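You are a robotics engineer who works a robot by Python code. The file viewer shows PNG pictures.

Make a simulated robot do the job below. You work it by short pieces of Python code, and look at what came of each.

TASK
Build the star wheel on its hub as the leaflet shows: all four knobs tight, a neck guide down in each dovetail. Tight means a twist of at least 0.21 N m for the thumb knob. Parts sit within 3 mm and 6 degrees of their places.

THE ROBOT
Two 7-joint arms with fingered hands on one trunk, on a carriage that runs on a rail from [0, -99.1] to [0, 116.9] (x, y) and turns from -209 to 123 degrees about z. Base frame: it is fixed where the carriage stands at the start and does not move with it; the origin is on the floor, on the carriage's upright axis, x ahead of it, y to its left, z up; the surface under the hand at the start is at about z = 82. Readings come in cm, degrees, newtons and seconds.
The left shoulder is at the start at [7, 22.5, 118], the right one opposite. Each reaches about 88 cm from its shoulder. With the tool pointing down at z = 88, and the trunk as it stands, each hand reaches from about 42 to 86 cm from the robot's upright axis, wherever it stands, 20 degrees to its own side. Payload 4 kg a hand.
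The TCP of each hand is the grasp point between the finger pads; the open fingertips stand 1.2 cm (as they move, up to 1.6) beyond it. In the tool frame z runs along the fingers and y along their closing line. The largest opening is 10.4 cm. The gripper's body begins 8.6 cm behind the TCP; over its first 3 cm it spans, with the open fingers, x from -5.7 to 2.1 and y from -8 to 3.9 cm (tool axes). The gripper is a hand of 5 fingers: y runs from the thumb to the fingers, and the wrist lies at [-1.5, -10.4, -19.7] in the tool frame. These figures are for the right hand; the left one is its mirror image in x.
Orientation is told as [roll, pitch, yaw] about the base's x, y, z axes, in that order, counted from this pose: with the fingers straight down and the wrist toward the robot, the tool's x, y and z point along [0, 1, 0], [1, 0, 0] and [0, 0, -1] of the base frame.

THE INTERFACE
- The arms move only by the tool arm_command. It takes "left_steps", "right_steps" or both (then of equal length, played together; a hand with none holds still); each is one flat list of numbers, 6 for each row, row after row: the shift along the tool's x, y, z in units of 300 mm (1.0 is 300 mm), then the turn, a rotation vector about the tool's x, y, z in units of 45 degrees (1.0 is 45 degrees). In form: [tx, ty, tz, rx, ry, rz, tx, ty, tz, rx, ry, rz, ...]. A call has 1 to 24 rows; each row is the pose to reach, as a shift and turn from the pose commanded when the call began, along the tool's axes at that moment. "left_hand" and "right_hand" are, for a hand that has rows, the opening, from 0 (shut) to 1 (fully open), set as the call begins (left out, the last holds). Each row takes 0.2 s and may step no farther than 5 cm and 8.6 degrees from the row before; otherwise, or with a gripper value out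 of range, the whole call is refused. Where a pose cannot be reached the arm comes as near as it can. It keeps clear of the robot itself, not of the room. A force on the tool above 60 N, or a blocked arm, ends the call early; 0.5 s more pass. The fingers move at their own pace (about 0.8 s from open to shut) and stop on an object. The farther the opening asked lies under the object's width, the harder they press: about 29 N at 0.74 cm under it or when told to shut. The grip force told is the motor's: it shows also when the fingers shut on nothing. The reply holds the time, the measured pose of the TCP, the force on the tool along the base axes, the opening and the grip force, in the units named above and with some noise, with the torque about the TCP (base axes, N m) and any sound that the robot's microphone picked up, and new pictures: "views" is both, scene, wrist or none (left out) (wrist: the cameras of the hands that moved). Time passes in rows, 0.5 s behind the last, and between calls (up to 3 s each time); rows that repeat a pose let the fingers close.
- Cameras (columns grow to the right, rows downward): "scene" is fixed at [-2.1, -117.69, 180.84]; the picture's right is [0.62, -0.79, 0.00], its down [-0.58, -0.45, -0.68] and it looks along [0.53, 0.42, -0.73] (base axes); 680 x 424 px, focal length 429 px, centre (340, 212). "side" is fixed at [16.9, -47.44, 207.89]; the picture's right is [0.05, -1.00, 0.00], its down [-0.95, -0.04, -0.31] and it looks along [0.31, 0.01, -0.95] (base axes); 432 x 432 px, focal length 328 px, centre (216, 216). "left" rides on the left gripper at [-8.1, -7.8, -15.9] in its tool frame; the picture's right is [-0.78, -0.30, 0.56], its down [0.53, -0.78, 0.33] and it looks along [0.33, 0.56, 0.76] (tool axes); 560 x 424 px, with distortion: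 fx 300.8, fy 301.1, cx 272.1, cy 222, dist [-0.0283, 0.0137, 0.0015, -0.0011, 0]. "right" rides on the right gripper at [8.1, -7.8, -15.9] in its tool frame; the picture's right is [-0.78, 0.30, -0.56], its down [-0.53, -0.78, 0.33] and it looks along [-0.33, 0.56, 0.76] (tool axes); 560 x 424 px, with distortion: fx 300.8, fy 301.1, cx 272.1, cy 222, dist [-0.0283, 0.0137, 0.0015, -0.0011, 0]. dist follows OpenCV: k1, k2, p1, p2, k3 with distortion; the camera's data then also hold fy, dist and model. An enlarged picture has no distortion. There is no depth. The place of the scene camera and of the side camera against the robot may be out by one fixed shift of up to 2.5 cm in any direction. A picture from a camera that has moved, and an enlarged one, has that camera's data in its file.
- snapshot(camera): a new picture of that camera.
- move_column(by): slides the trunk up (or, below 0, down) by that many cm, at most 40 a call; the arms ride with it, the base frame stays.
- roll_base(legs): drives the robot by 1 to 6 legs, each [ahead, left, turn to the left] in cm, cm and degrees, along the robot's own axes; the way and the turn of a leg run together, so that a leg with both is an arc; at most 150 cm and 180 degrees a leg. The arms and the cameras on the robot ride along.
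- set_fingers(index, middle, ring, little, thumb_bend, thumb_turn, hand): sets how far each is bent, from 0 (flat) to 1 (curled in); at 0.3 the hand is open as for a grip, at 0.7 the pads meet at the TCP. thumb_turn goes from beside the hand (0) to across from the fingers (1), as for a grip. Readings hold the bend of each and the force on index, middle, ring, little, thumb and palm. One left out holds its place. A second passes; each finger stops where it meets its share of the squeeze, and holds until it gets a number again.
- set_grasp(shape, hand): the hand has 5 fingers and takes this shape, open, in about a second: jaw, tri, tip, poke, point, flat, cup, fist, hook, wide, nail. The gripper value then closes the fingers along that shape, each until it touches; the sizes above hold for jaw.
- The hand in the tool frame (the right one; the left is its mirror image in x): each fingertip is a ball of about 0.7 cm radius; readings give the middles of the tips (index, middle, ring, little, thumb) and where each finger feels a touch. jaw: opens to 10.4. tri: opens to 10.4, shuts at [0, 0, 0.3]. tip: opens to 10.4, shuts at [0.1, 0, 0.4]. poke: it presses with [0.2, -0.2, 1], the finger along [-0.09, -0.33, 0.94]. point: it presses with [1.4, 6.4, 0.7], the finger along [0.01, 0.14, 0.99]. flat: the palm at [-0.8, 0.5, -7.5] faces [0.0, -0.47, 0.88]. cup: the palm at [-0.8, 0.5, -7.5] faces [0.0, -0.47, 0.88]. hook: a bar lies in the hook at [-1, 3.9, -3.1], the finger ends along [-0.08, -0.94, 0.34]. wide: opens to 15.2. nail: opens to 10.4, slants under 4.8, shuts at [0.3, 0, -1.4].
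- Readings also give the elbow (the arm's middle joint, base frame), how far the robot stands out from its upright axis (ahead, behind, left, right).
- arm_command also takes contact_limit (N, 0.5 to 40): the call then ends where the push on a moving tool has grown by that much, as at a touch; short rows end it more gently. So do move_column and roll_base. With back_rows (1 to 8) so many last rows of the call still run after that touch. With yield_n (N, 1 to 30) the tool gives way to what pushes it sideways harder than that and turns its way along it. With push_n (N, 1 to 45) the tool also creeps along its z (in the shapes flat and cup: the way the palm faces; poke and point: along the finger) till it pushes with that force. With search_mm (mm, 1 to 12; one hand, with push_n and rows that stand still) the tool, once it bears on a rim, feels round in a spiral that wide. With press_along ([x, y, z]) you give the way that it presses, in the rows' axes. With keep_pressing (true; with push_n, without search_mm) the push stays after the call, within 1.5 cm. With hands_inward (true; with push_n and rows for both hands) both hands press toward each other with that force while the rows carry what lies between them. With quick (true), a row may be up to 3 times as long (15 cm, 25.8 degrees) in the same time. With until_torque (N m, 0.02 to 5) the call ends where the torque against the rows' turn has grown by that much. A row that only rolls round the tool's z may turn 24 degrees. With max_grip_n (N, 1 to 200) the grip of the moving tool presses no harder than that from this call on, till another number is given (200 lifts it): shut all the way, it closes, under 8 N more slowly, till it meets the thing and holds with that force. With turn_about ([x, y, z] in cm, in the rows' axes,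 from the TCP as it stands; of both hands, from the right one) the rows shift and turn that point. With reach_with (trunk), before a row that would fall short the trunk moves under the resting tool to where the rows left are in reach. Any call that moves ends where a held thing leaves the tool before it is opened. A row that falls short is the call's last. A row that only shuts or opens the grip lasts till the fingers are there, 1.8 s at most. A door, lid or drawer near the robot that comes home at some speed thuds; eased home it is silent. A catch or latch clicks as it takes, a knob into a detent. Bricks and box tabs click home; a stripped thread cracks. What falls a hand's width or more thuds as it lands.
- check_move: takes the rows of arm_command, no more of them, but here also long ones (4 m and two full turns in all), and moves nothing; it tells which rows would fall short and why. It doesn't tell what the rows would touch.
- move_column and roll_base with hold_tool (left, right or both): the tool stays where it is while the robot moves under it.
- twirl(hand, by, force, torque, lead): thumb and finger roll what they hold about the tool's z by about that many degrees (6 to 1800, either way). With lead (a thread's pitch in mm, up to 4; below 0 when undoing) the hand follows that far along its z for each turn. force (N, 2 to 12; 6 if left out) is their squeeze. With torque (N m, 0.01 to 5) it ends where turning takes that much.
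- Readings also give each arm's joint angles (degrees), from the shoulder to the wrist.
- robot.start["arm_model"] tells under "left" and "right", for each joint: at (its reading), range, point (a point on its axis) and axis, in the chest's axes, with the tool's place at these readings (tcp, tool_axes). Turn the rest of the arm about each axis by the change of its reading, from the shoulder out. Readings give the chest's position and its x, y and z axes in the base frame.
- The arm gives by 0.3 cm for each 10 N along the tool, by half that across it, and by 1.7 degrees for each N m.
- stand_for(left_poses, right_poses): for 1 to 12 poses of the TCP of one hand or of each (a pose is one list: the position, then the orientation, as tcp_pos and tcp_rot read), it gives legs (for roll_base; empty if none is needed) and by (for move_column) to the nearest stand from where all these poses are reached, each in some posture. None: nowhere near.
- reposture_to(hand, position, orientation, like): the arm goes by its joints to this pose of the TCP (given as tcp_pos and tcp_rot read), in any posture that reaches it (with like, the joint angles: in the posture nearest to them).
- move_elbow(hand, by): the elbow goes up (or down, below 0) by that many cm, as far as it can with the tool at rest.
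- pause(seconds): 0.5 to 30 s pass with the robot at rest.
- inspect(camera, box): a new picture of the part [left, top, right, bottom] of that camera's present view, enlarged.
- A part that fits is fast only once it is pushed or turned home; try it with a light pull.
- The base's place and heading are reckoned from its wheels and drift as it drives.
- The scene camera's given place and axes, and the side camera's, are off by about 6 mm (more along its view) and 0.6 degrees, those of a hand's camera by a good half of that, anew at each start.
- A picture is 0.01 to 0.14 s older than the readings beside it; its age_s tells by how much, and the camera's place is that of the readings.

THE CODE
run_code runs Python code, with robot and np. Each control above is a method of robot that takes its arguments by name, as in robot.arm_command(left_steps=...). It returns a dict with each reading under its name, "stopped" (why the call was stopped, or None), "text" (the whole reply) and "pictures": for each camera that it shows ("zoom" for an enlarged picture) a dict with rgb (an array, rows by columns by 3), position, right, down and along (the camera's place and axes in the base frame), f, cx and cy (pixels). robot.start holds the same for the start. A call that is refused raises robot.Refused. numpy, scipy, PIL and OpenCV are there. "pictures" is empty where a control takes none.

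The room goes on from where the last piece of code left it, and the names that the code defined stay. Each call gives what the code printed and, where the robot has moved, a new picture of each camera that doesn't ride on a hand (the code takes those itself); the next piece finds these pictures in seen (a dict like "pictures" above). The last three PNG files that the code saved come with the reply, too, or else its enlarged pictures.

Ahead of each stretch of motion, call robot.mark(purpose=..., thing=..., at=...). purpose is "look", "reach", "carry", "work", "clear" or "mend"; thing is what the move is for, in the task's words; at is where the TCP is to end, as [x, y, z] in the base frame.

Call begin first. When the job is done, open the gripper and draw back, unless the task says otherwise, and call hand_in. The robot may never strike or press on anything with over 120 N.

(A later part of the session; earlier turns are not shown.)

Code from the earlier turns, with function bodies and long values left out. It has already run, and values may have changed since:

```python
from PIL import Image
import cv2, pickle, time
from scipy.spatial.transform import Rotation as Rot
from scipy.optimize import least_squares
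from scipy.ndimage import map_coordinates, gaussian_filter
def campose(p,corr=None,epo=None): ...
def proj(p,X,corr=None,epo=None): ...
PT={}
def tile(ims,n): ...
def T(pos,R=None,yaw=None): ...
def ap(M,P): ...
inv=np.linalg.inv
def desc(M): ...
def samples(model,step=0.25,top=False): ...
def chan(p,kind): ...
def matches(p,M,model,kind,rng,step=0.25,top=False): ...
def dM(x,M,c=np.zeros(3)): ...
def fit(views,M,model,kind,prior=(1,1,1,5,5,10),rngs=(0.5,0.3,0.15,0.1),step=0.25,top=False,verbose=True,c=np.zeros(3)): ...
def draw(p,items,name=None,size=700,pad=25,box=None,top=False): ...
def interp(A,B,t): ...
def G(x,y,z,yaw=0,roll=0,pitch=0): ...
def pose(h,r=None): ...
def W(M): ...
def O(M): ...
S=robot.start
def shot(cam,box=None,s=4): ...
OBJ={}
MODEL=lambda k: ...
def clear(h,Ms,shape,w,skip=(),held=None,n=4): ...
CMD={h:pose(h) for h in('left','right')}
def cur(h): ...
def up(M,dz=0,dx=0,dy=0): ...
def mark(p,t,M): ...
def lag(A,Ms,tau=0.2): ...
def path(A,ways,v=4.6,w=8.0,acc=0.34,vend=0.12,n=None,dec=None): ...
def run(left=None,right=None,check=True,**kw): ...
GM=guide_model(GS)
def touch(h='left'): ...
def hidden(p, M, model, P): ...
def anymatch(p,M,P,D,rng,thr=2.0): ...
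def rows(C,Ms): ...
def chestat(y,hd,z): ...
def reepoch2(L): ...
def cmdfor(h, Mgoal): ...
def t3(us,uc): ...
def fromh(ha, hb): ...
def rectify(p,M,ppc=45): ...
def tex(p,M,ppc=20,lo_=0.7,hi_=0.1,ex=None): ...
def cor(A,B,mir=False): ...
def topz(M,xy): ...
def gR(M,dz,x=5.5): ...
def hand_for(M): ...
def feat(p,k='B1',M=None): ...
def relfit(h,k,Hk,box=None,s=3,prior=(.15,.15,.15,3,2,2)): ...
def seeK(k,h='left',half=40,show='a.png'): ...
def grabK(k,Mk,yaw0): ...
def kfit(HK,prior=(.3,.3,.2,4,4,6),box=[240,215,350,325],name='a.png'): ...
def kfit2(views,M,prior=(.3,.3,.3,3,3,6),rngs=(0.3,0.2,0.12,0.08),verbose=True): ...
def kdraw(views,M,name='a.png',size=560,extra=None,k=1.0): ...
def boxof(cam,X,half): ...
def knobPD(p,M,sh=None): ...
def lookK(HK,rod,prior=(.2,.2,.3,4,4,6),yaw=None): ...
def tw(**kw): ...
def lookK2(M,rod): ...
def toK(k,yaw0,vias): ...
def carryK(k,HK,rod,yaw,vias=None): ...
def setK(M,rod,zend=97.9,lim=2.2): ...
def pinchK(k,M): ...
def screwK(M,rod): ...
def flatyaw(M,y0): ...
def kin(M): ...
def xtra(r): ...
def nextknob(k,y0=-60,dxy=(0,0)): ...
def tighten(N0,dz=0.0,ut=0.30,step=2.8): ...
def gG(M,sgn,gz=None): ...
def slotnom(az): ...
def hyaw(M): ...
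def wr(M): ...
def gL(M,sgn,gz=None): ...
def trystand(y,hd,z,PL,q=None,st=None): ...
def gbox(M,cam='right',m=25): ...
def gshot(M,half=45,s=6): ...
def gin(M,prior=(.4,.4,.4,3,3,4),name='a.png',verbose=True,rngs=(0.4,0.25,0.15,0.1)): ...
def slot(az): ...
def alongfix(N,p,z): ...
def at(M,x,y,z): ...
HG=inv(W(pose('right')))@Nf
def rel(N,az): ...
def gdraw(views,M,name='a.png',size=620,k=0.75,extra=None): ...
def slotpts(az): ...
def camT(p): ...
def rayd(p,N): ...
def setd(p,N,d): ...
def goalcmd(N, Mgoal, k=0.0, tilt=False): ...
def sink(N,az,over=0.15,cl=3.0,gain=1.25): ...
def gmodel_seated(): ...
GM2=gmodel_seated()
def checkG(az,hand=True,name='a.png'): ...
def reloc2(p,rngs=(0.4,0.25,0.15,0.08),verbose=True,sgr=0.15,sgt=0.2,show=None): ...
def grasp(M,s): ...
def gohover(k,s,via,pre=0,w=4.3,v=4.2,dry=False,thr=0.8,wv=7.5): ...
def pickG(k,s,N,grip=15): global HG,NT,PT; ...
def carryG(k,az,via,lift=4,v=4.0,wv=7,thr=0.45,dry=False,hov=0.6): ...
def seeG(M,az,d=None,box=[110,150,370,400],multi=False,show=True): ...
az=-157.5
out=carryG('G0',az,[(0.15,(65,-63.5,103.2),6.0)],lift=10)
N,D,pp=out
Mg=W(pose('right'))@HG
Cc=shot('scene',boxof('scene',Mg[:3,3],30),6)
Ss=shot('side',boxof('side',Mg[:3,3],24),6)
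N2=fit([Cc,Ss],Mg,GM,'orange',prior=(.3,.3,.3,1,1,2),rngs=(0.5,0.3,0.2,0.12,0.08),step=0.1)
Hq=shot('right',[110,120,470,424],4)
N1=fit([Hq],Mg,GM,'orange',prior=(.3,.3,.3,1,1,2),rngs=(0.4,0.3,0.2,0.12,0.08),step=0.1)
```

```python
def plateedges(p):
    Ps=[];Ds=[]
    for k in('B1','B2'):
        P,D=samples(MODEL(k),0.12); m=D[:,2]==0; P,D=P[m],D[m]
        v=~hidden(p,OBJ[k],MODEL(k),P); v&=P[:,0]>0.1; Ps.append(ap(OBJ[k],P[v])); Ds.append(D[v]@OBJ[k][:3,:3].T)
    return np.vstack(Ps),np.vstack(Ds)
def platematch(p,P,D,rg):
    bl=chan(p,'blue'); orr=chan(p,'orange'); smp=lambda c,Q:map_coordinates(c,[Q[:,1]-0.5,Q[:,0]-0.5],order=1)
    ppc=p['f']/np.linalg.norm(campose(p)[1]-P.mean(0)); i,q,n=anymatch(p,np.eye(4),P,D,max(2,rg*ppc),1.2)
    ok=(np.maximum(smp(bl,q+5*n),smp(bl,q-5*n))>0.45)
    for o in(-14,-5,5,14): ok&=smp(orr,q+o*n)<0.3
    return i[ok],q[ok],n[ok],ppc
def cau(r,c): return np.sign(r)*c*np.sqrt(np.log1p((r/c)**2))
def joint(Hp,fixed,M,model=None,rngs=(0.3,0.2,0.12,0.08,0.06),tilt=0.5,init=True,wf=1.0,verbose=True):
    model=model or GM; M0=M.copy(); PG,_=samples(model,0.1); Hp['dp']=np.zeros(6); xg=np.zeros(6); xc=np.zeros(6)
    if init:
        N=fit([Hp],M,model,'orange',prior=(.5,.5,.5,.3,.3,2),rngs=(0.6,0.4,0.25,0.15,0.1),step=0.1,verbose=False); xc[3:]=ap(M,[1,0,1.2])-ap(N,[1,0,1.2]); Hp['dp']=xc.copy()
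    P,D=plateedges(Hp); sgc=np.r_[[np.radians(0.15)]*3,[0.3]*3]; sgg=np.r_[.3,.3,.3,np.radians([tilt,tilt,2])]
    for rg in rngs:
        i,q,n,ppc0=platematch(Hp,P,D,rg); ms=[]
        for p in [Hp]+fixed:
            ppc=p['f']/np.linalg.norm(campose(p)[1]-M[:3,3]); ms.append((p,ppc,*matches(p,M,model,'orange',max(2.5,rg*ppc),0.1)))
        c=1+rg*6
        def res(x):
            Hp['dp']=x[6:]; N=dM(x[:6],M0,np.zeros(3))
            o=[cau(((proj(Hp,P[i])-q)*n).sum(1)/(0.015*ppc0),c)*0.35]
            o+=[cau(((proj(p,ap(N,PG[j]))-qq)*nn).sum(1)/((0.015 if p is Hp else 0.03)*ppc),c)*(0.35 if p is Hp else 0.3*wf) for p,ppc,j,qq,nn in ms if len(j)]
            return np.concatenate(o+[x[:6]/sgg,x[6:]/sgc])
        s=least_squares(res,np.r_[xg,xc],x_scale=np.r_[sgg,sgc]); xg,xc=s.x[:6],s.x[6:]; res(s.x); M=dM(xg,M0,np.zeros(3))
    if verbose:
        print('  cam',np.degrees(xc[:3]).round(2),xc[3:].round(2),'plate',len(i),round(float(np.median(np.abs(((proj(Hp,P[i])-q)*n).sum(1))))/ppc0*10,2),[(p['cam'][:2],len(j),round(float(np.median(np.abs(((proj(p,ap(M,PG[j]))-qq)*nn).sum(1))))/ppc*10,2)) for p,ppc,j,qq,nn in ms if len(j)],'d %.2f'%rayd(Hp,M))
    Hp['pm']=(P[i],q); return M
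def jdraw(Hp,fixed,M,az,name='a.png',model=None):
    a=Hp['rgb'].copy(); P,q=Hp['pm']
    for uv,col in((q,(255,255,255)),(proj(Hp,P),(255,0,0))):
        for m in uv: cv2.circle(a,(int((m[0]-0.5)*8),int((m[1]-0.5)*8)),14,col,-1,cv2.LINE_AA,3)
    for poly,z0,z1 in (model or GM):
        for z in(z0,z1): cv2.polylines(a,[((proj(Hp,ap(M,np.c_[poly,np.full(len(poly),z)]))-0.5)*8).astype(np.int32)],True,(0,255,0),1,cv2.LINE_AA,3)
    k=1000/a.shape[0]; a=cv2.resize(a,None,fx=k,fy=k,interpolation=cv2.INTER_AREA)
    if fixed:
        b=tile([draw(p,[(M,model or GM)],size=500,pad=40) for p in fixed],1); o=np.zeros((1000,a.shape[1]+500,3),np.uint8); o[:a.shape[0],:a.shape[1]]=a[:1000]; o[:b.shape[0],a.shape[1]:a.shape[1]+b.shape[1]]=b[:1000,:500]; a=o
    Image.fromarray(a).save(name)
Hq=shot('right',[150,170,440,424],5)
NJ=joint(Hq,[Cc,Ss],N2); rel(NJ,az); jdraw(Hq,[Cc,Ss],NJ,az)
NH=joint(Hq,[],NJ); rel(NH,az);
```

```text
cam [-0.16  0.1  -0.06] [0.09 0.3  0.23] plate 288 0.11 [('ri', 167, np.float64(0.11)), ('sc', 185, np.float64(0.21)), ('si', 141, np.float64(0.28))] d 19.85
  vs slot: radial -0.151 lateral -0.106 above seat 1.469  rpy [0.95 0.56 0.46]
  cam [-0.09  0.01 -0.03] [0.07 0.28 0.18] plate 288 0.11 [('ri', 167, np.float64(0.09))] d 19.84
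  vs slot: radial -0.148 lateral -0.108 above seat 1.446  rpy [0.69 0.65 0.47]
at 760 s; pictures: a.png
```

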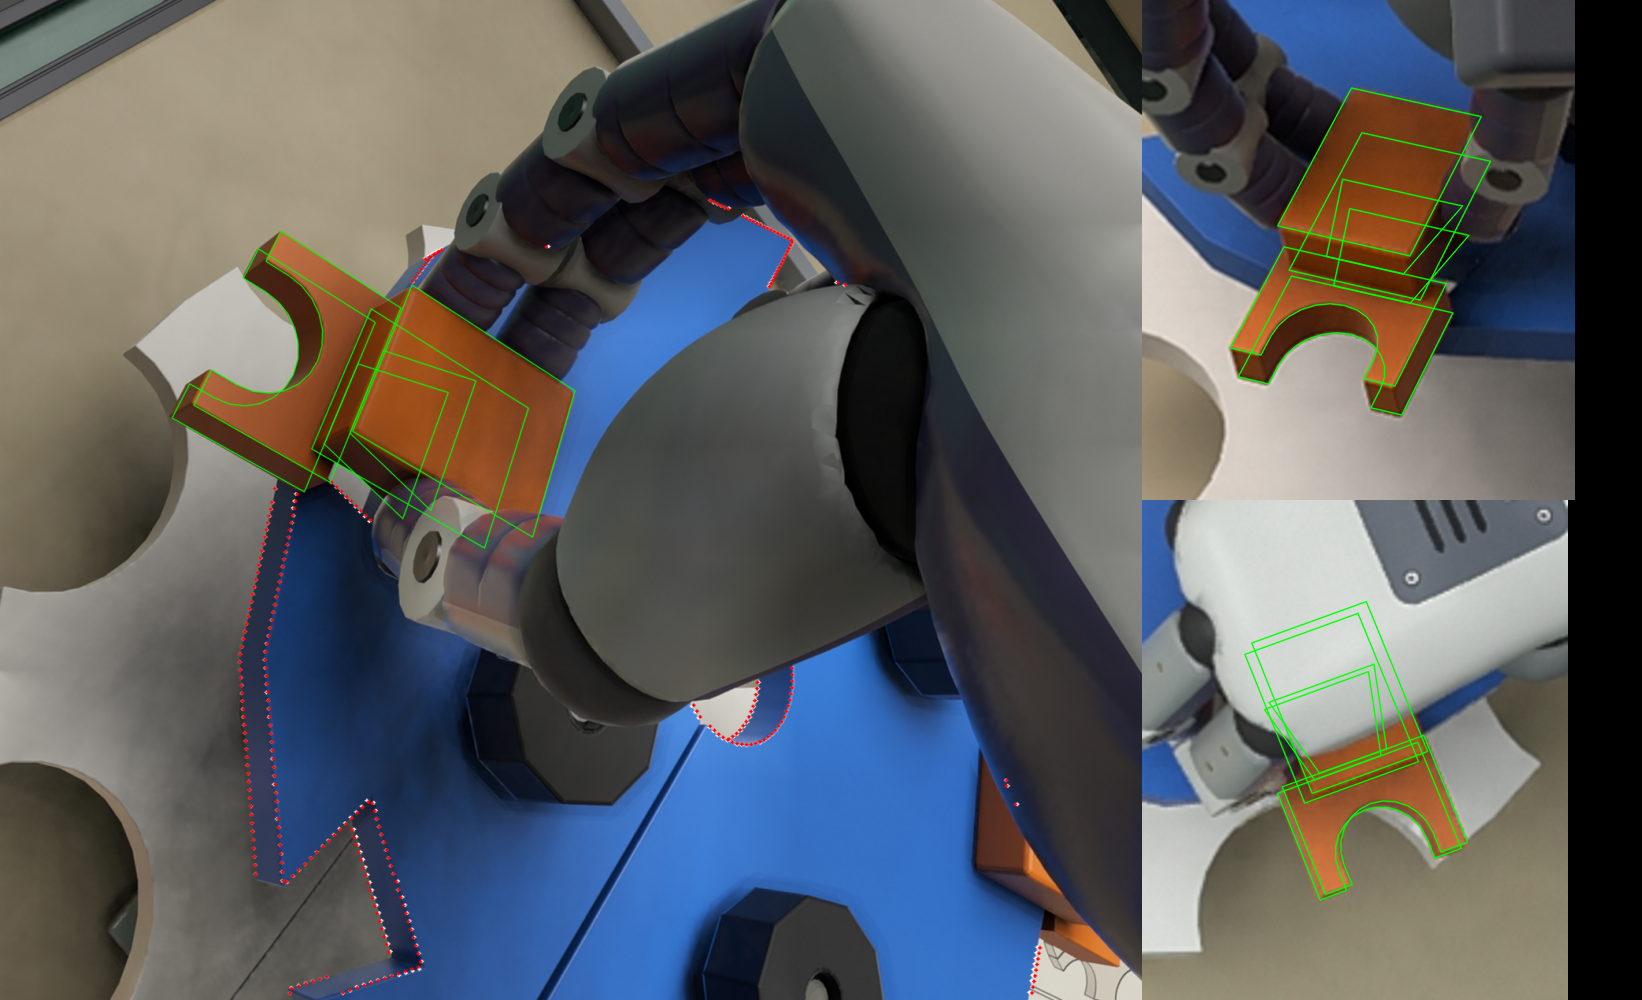

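```python
def see3(M,az,box=[150,170,440,424],fixed=True,show=True,first=False):
    Hp=shot('right',box,5); F=[]
    if fixed:
        for cam,hf in(('scene',30),('side',24)):
            p=shot(cam,boxof(cam,ap(M,[1,0,1]),hf),6)
            F.append(p)
        if first:
            M2=fit(F,M,GM,'orange',prior=(.25,.25,.25,.3,.3,1),rngs=(0.5,0.3,0.2,0.12),step=0.1); n=[len(matches(p,M2,GM,'orange',3,0.1)[0]) for p in F]
            if sum(n)>110: M=M2
        F=[p for p in F if len(matches(p,M,GM,'orange',6,0.1)[0])>25]
    N=joint(Hp,F,M); D=rel(N,az)
    if show: jdraw(Hp,F,N,az)
    return N,D,Hp
def near(N,az,gain=1.2,h=0.22,**kw):
    a=cur('right'); G1=up(slot(az),0.911+h); g=goalcmd(N,G1,tilt=False); g[:2,3]=a[:2,3]+(g[:2,3]-a[:2,3])*gain
    mark('carry','neck guide',g); r=run(right=[interp(a,g,0.6),g,g],check=False,quiet=True); print('  at',S['right_tcp_pos'],S['right_tcp_rot'],S['right_contact_force'],r['stopped'])
    M=T(G1[:3,3],Rot.from_euler('z',desc(G1)[5]-desc(N)[5],degrees=True).as_matrix()@N[:3,:3])
    return see3(M,az,**kw)
N,D,pp=near(NJ,az)
```

```text
>> ["right joints allow a turn about the tool's z of: [80.0, -180.0]"]
  at [38.43, -62.31, 100.07] [-0.3, 0.2, 112.1] [-0.3, -0.1, -0.3] None
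  cam [-0.1  -0.01 -0.03] [0.04 0.15 0.08] plate 272 0.13 [('ri', 171, np.float64(0.1)), ('sc', 185, np.float64(0.22)), ('si', 145, np.float64(0.27))] d 19.85
  vs slot: radial 0.036 lateral -0.054 above seat 1.171  rpy [0.76 0.7  0.02]
at 761 s; pictures: scene, side, a.png
```

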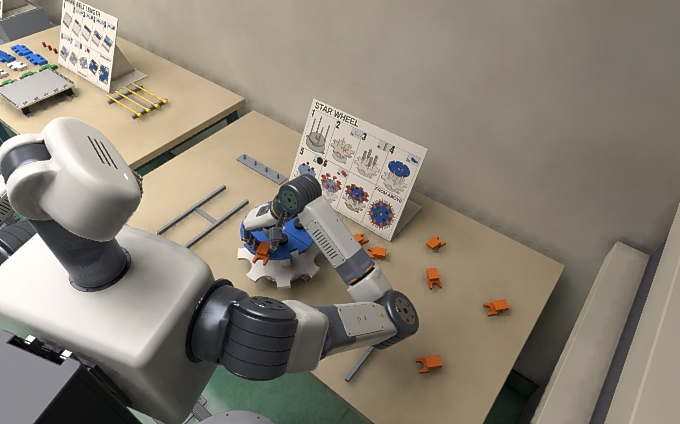

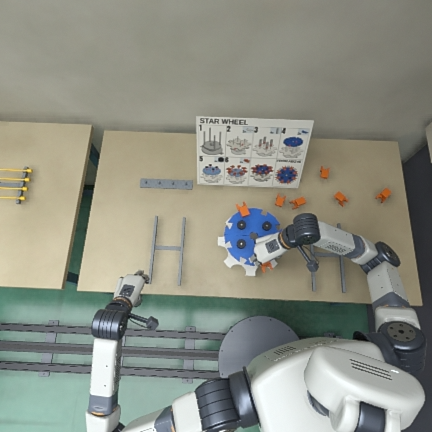

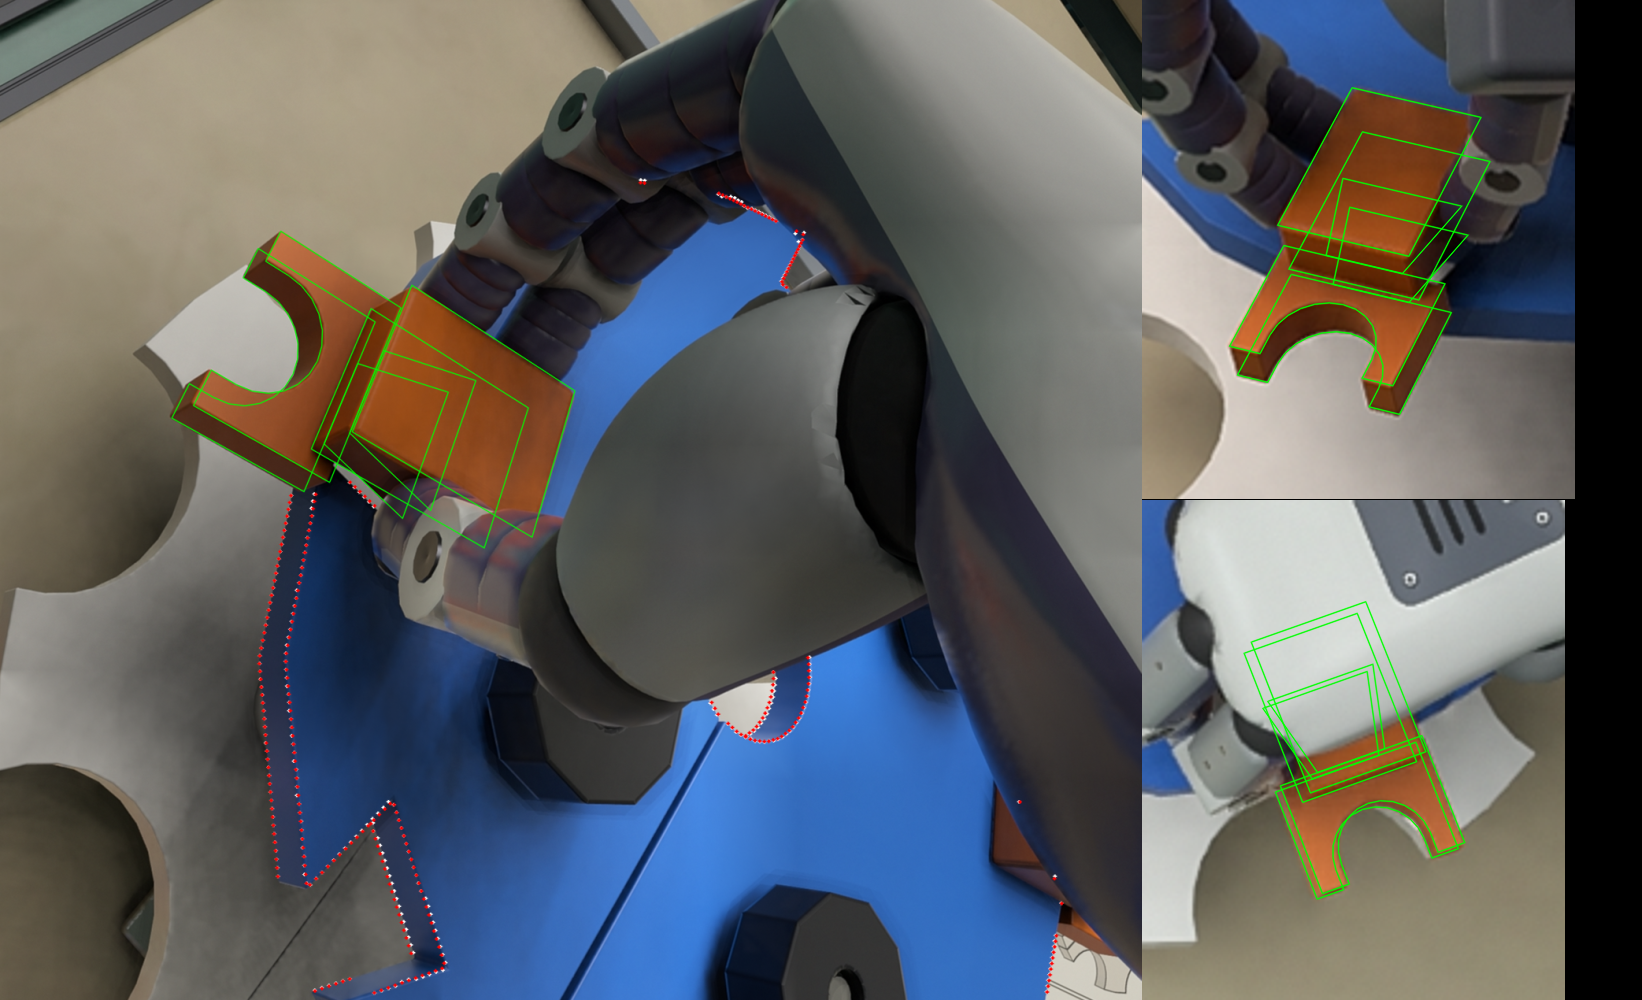

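```python
def sink(N,az,over=0.3,cl=4.5,gain=1.15):
    a=cur('right'); D=inv(slot(az))@N; h=D[2,3]; z0=S['right_tcp_pos'][2]
    g=goalcmd(N,up(slot(az),h)); g[:2,3]=a[:2,3]+(g[:2,3]-a[:2,3])*gain
    gap=h-0.911; zs=[0.04]+[z for z in np.arange(0.15,gap+0.2,0.12)]; z=zs[-1]
    while z<h+over-0.03: z=min(z+(0.2 if z<h-0.25 else 0.12),h+over); zs.append(z)
    Ms=[up(g,-z) for z in zs]+[up(g,-zs[-1])]
    mark('carry','neck guide',up(g,-h))
    r=run(right=Ms,contact_limit=cl,check=False); touch('right'); print('  rows',len(Ms),'went down %.2f of %.2f'%(z0-S['right_tcp_pos'][2],h))
    Hp=shot('right',[150,170,440,424],5); F=[shot(cam,boxof(cam,ap(slot(az),[1,0,1]),hf),6) for cam,hf in(('scene',30),('side',24))]
    M=up(slot(az),max(0,h-(z0-S['right_tcp_pos'][2]))); F=[p for p in F if len(matches(p,M,GM2,'orange',6,0.1)[0])>25]
    N=joint(Hp,F,M,model=GM2,tilt=1.5); D=rel(N,az); jdraw(Hp,F,N,az,model=GM2); return N,D,Hp
N,D,pp=sink(N,az)
```

```text
right t 763.7 stop stopped in row 12 (right hand): the force on the tool changed by as much as was asked; the commanded pose now lies on the row's line, as far along as the tool got pos [38.43, -62.32, 98.72] [-0.3, 0.1, 112.1] F [0.2, -0.1, 0.7] Tq [0.04, 0.05, -0.01] w 1.97 g 14.0
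   bend [0.64, 0.65, 1.0, 1.0, 0.62, 1.0] ff [5.9, 5.7, 0.0, 0.0, 11.3, 0.1] q [41.1, 29.5, -44.6, 120.2, 74.5, -87.5, -25.3] elb [38.4, -99.2, 103.06]
   tips [[0.83, 1.47, 0.35], [-1.02, 1.53, 0.36], [-2.53, -0.43, -6.61], [-3.58, -0.6, -7.05], [0.09, -1.83, 0.28]]
   off target [-0.09  0.09  0.19] 0.12
   >> ["right joints allow a turn about the tool's z of: [90.0, -180.0]", "stopped in row 12 (right hand): the force on the tool changed by as much as was asked; the commanded pose now lies on the row's line, as far along as the tool got"]
   ['right_touch: [[0.82, 1.29, 0.43], [-0.71, 1.27, 0.79], -, -, [-0.02, -1.61, 0.32]]']
  rows 12 went down 1.35 of 1.17
  cam [-0.15  0.09  0.07] [0.11 0.2  0.04] plate 236 0.11 [('ri', 153, np.float64(0.07)), ('sc', 177, np.float64(0.21)), ('si', 139, np.float64(0.15))] d 19.87
  vs slot: radial -0.029 lateral -0.009 above seat -0.032  rpy [-0.42  0.29 -0.92]
at 764 s; pictures: scene, side, a.png
```

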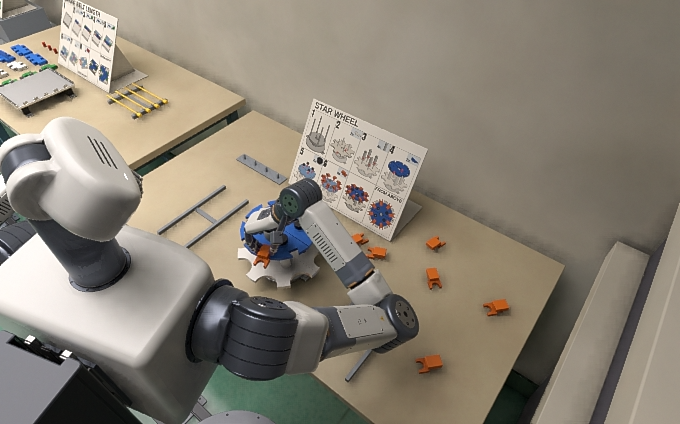

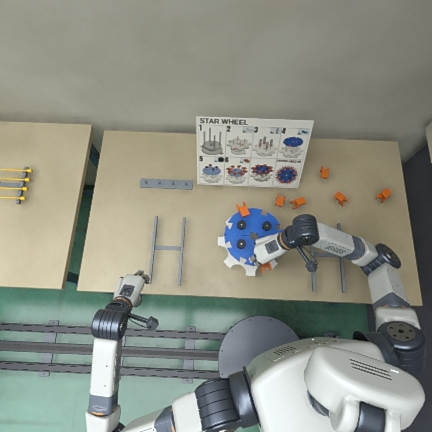

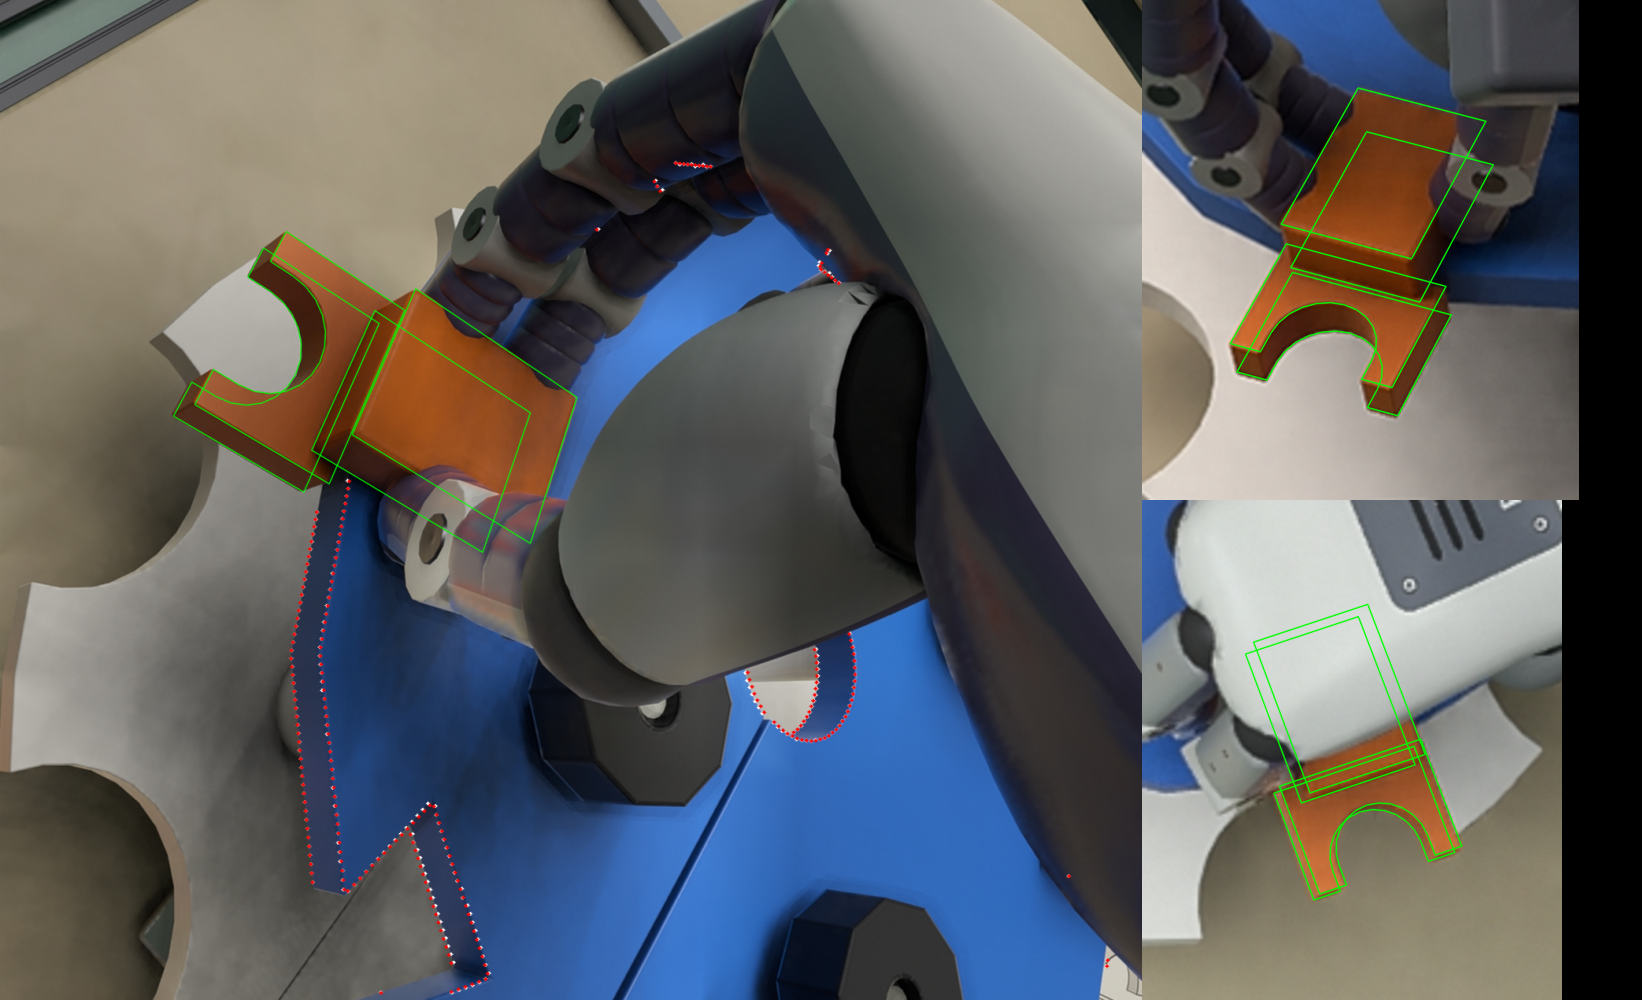

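```python
OBJ['G0']=slot(az); PLACED={'G7':22.5,'G0':-157.5}
def leave(k,s,via,w=4.3,up0=3.9,**kw):
    a=cur('right'); hov=up(grasp(OBJ[k],s),3.3)
    ways=[(up(a,up0),1.6)]+[(at(interp(a,hov,t),*xyz),b) for t,xyz,b in via]+[hov]
    Ms=[a,a]+path(a,ways,v=kw.get('v',4.4),w=kw.get('wv',7.5),acc=0.3,dec=0.2)+[hov]
    c=clear('right',lag(a,Ms)[7:],'tri',w,n=5,skip=('B1','B2','rodNR','rodNL','rodFR','rodFL'))+clear('right',lag(a,Ms)[12:],'tri',w,n=1); print(len(Ms),c)
    if kw.get('dry') or min(x[0] for x in c)<kw.get('thr',0.35): print('not run'); print([desc(M)[[0,1,2,5]].round(1).tolist() for M in Ms]); return None
    t=robot.check_move(right_steps=rows(CMD['right'],[O(M) for M in Ms[::2]+[hov,grasp(OBJ[k],s)]][:24]))['text']
    if not t.startswith('every row'): print(t); return None
    n0=5; mark('clear','neck guide',up(a,up0)) if False else None
    mark('reach','neck guide',hov); r=run(right=Ms,rw=(w-0.1)/10.4,check=False)
    p=gshot(OBJ[k],half=56); N=fit([p],OBJ[k],GM,'orange',prior=(.5,.5,.4,.1,.1,4),rngs=(0.7,0.4,0.25,0.15,0.1),step=0.1)
    print('  vs map',(N[:3,3]-OBJ[k][:3,3]).round(2)); draw(p,[(N,GM)],'a.png',size=640,pad=90); return N
N=leave('G1',1,[(0.75,(65.4,-71,102.6),7.0)])
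```

```text
17 [(1.4, 'G0', 0, [-0.0, -2.8, 0.2]), (1.95, 'K1', 5, [0.7, 2.8, 0.4]), (2.06, 'K2', 7, [-1.0, 2.8, 0.4]), (2.41, 'G1', 30, [0.7, 2.8, 0.4]), (4.02, 'G2', 30, [-0.0, -2.8, 0.2]), (1.95, 'K1', 0, [0.7, 2.8, 0.4])]
right t 768.3 stop None pos [65.47, -70.62, 87.34] [0.3, 0.0, 70.3] F [0.2, -0.2, -0.2] Tq [-0.03, 0.02, 0.0] w 4.37 g 0.0
   bend [0.54, 0.54, 0.95, 0.96, 0.53, 1.0] ff [0.1, 0.1, 0.1, 0.0, 0.1, 0.0] q [40.6, 31.8, -35.7, 77.7, 64.7, -66.9, -32.2] elb [38.22, -100.51, 103.76]
   tips [[0.88, 2.77, 0.33], [-0.93, 2.83, 0.31], [-2.52, -0.74, -5.58], [-3.63, -0.8, -6.15], [0.02, -2.89, 0.3]]
   off target [ 0.1   0.11 -0.12] 0.31
   >> ["right joints allow a turn about the tool's z of: [190.0, -70.0]"]
[ 65.35 -71.13  81.98  -0.1   -0.08 -19.65] [('ri', 113, 0.04)]
  vs map [-0.16 -0.21 -0.16]
at 768 s; pictures: scene, side, a.png
```

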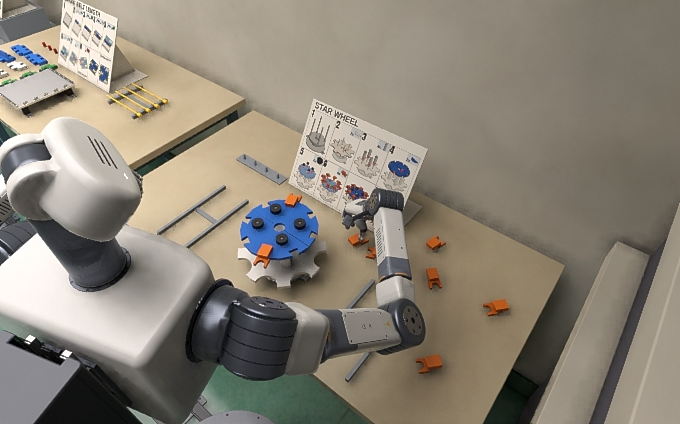

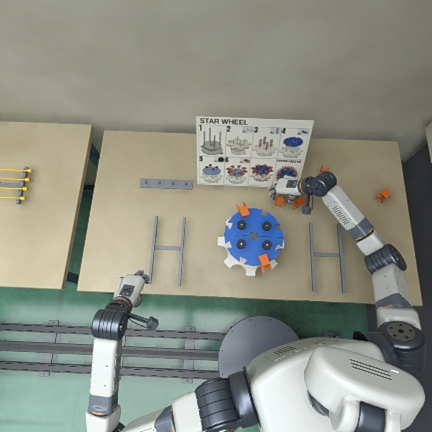

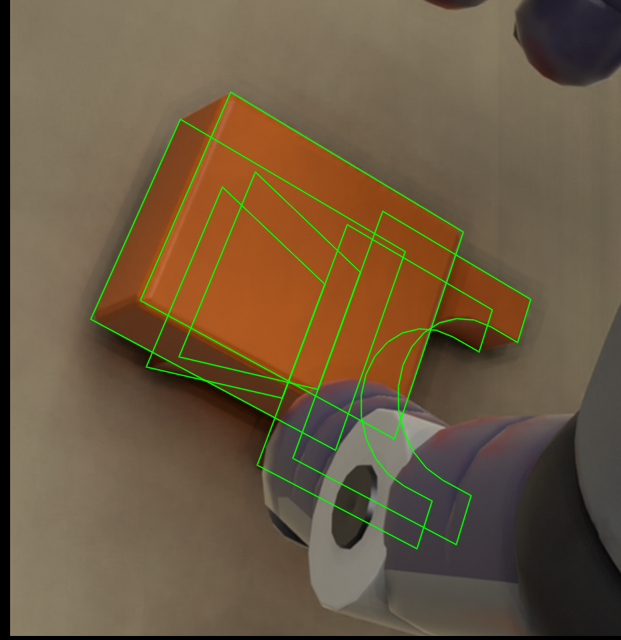

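```python
N3=pickG('G1',1,N)
```

```text
>> ["right joints allow a turn about the tool's z of: [180.0, -70.0]"]
  at [65.13, -71.11, 84.11] [0.3, 0.1, 70.3] [-0.5, 0.5, -1.0] None
[ 65.48 -71.09  82.    -0.07   0.09 -19.78] [('ri', 95, 0.02)]
  in tool [-0.39  0.27  2.11]
  err [-0.14  0.27  0.09]
right t 772.0 stop None pos [65.15, -71.1, 84.13] [0.3, 0.0, 70.3] F [0.8, -0.6, -0.6] Tq [-0.02, 0.0, -0.02] w 2.53 g 14.9
   bend [0.61, 0.61, 1.0, 1.0, 0.61, 1.0] ff [5.8, 6.9, 0.0, 0.0, 12.9, 0.0] q [38.2, 31.1, -35.9, 75.3, 64.5, -63.5, -35.1] elb [37.35, -100.32, 102.9]
   tips [[0.87, 1.84, 0.27], [-0.78, 1.88, 0.38], [-2.52, -0.59, -6.41], [-3.59, -0.69, -6.9], [-0.04, -1.85, 0.13]]
   off target [-0.   -0.06  0.  ] 0.21
   >> ["right joints allow a turn about the tool's z of: [180.0, -70.0]"]
   ['right_touch: [[0.83, 1.56, 0.37], [-0.81, 1.4, 0.46], -, -, [-0.03, -1.41, 0.27]]']
[ 65.4  -71.27  82.03  -0.53   1.15 -20.01] [('ri', 87, 0.04)]
  in tool [-0.36  0.05  2.1 ]
  free d 20.31  table d 20.18
at 772 s; pictures: scene, side, a.png
```

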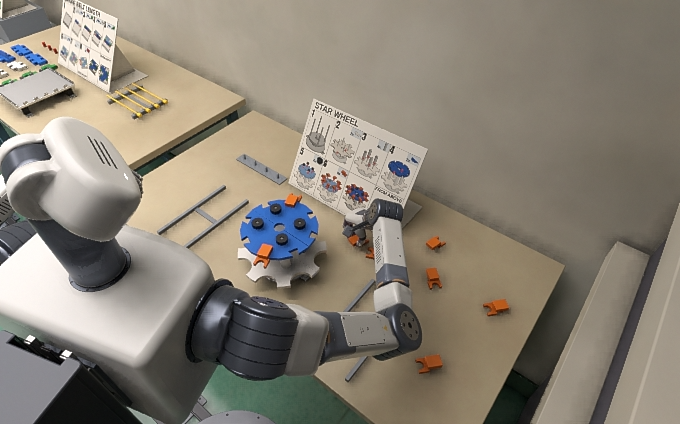

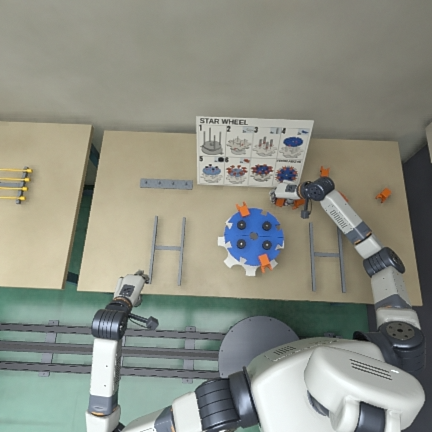

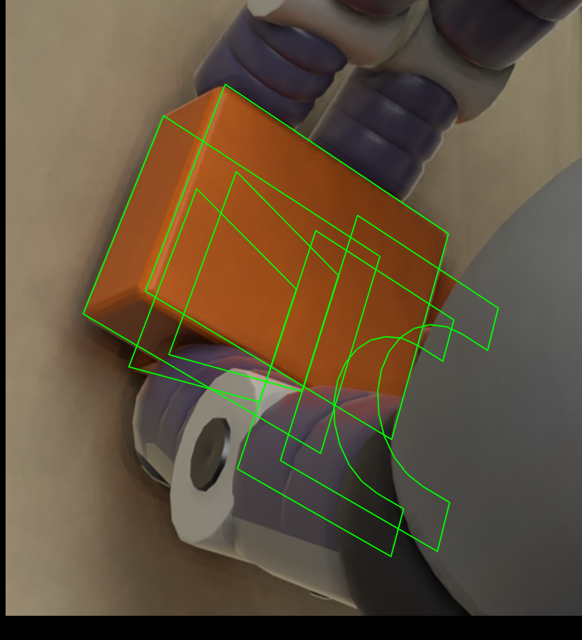

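```python
def carryG(k,az,via,lift=4,v=4.0,wv=7,thr=0.35,dry=False,hov=0.6,top=2.6,off=(0,0)):
    a=cur('right'); tgt=up(slot(az),0.911+hov)@inv(HG); tgt=G(tgt[0,3]+off[0],tgt[1,3]+off[1],tgt[2,3],hyaw(tgt))
    ways=[(up(a,lift),min(lift*0.45,3.0))]+[(at(interp(a,tgt,t),*xyz),b) for t,xyz,b in via]+[(up(tgt,top),1.5),tgt]
    Ms=path(a,ways,v=v,w=wv,acc=0.25,dec=0.14)+[tgt]
    c=clear('right',lag(a,Ms)[6:],'tri',3.0,held=(k,HG),n=5); print(len(Ms),c)
    if dry or c[0][0]<thr: print('not run'); print([desc(M)[[0,1,2,5]].round(1).tolist() for M in Ms]); return None
    mark('carry','neck guide',tgt); r=run(right=Ms); touch('right')
    return see3(W(pose('right'))@HG,az,first=True,box=BOX)
az=-67.5; BOX=[90,130,400,424]
out=carryG('G1',az,[(0.45,(60,-72.5,101.8),6.0)],lift=5,top=2.0)
```

```text
14 [(0.62, 'B2', 25, [-0.2, 1.2, 2.1]), (0.66, 'K2', 25, [1.4, 1.4, 0.8]), (1.85, 'rodFR', 25, [1.4, 1.4, 0.8]), (2.12, 'B1', 25, [-0.0, -2.2, 0.2]), (2.7, 'S1', 25, [0.2, 0.9, 2.1])]
right t 775.0 stop None pos [50.42, -67.14, 100.23] [0.0, -0.3, 22.6] F [0.1, 0.0, -0.6] Tq [0.0, -0.02, -0.03] w 2.51 g 14.7
   bend [0.61, 0.61, 1.0, 1.0, 0.61, 1.0] ff [6.0, 7.0, 0.0, 0.1, 12.9, 0.1] q [38.8, 28.7, -41.7, 126.0, 24.8, -103.8, 48.6] elb [37.47, -99.04, 102.24]
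   tips [[0.87, 1.84, 0.27], [-0.89, 1.96, 0.42], [-2.45, -0.41, -6.54], [-3.65, -0.54, -7.06], [0.06, -1.87, 0.31]]
   off target [ 0.01  0.04 -0.02] 0.35
   >> ["right joints allow a turn about the tool's z of: [20.0, -230.0]"]
   ['right_touch: [[0.93, 1.53, 0.29], [-0.84, 1.38, 0.41], -, -, [0.08, -1.43, 0.3]]']
[ 51.31 -67.61  95.82   0.39  -0.29 -67.64] [('sc', 0, None), ('si', 78, 0.13)]
  cam [-0.03 -0.27 -0.02] [-0.12  0.11  0.06] plate 357 0.13 [('ri', 88, np.float64(0.07)), ('si', 76, np.float64(0.16))] d 20.39
  vs slot: radial -0.285 lateral 0.213 above seat 1.458  rpy [ 0.03  0.18 -0.85]
at 775 s; pictures: scene, side, a.png
```

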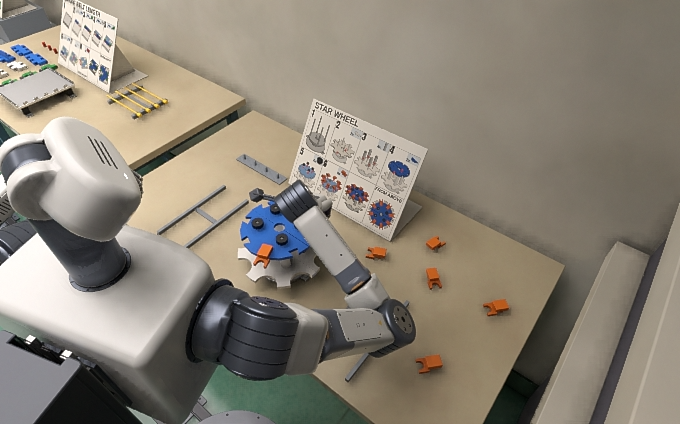

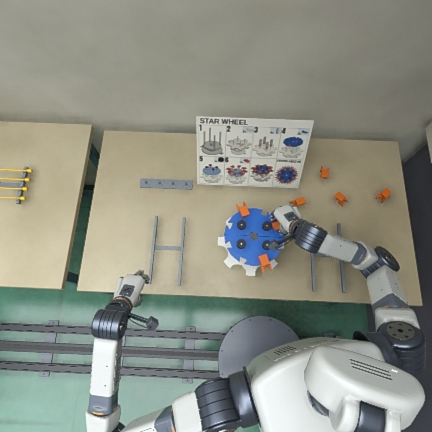

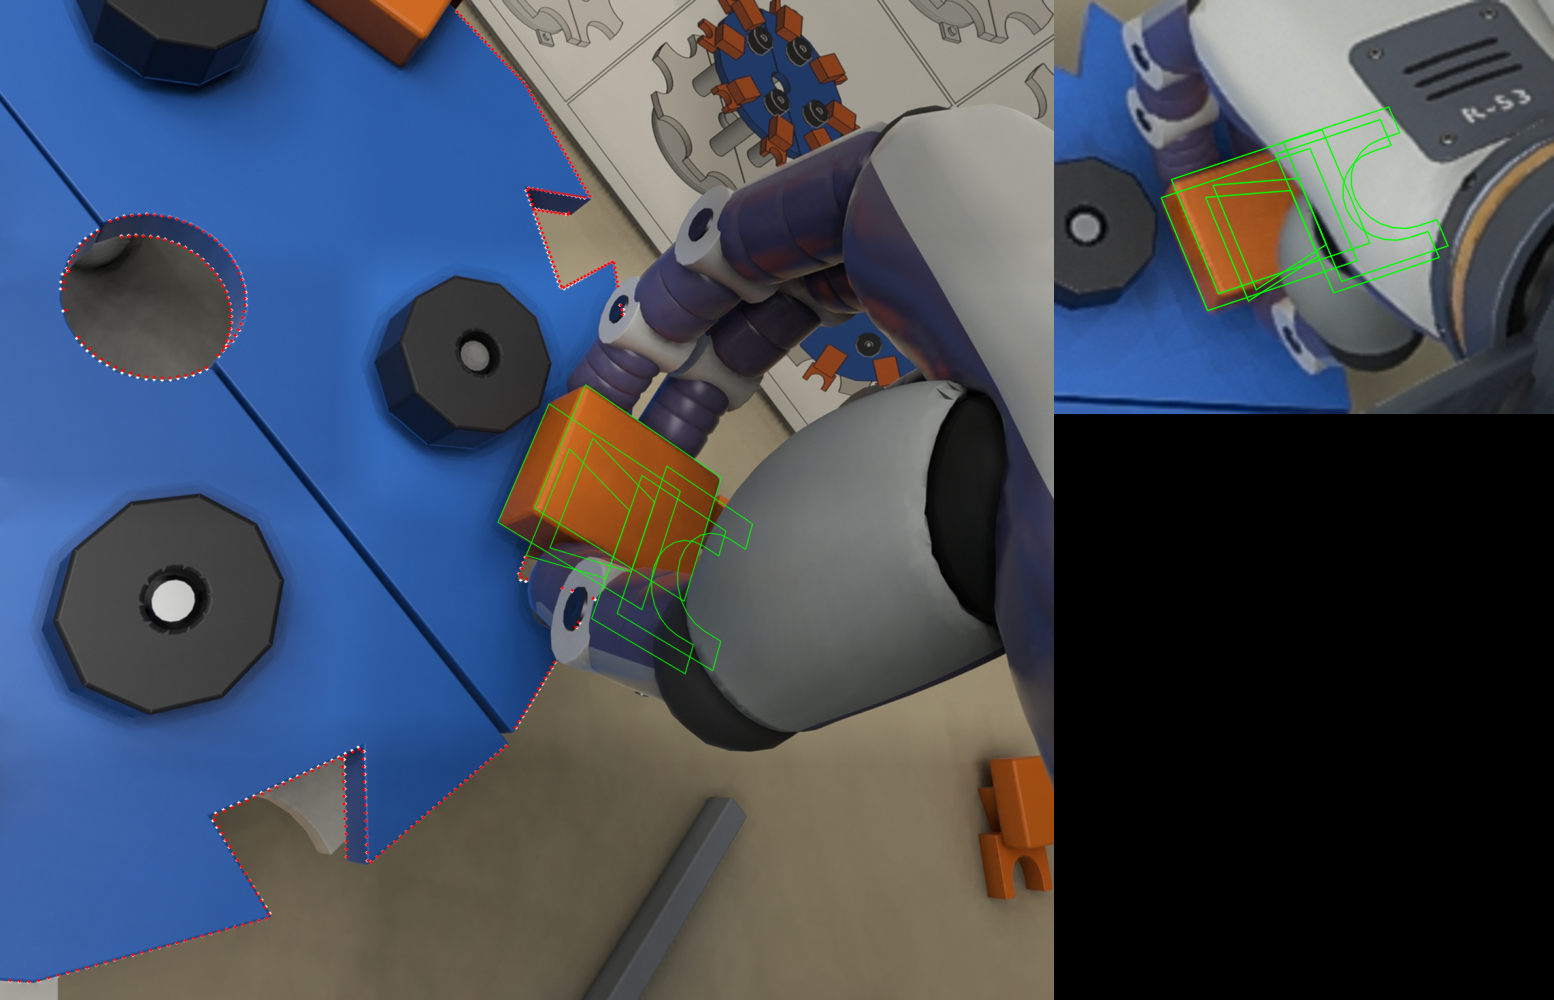

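```python
N,D,pp=out; N=setd(pp,N,20.36)
N,D,pp=near(N,az,gain=1.12,box=BOX)
```

```text
>> ["right joints allow a turn about the tool's z of: [20.0, -230.0]"]
  at [50.34, -67.45, 99.92] [0.0, -0.3, 23.1] [0.0, -0.5, -0.7] None
  cam [-0.09 -0.2  -0.01] [-0.    0.24  0.15] plate 353 0.12 [('ri', 85, np.float64(0.07)), ('si', 77, np.float64(0.14))] d 20.38
  vs slot: radial 0.114 lateral -0.020 above seat 1.096  rpy [-0.    0.42 -0.33]
at 776 s; pictures: scene, side, a.png
```

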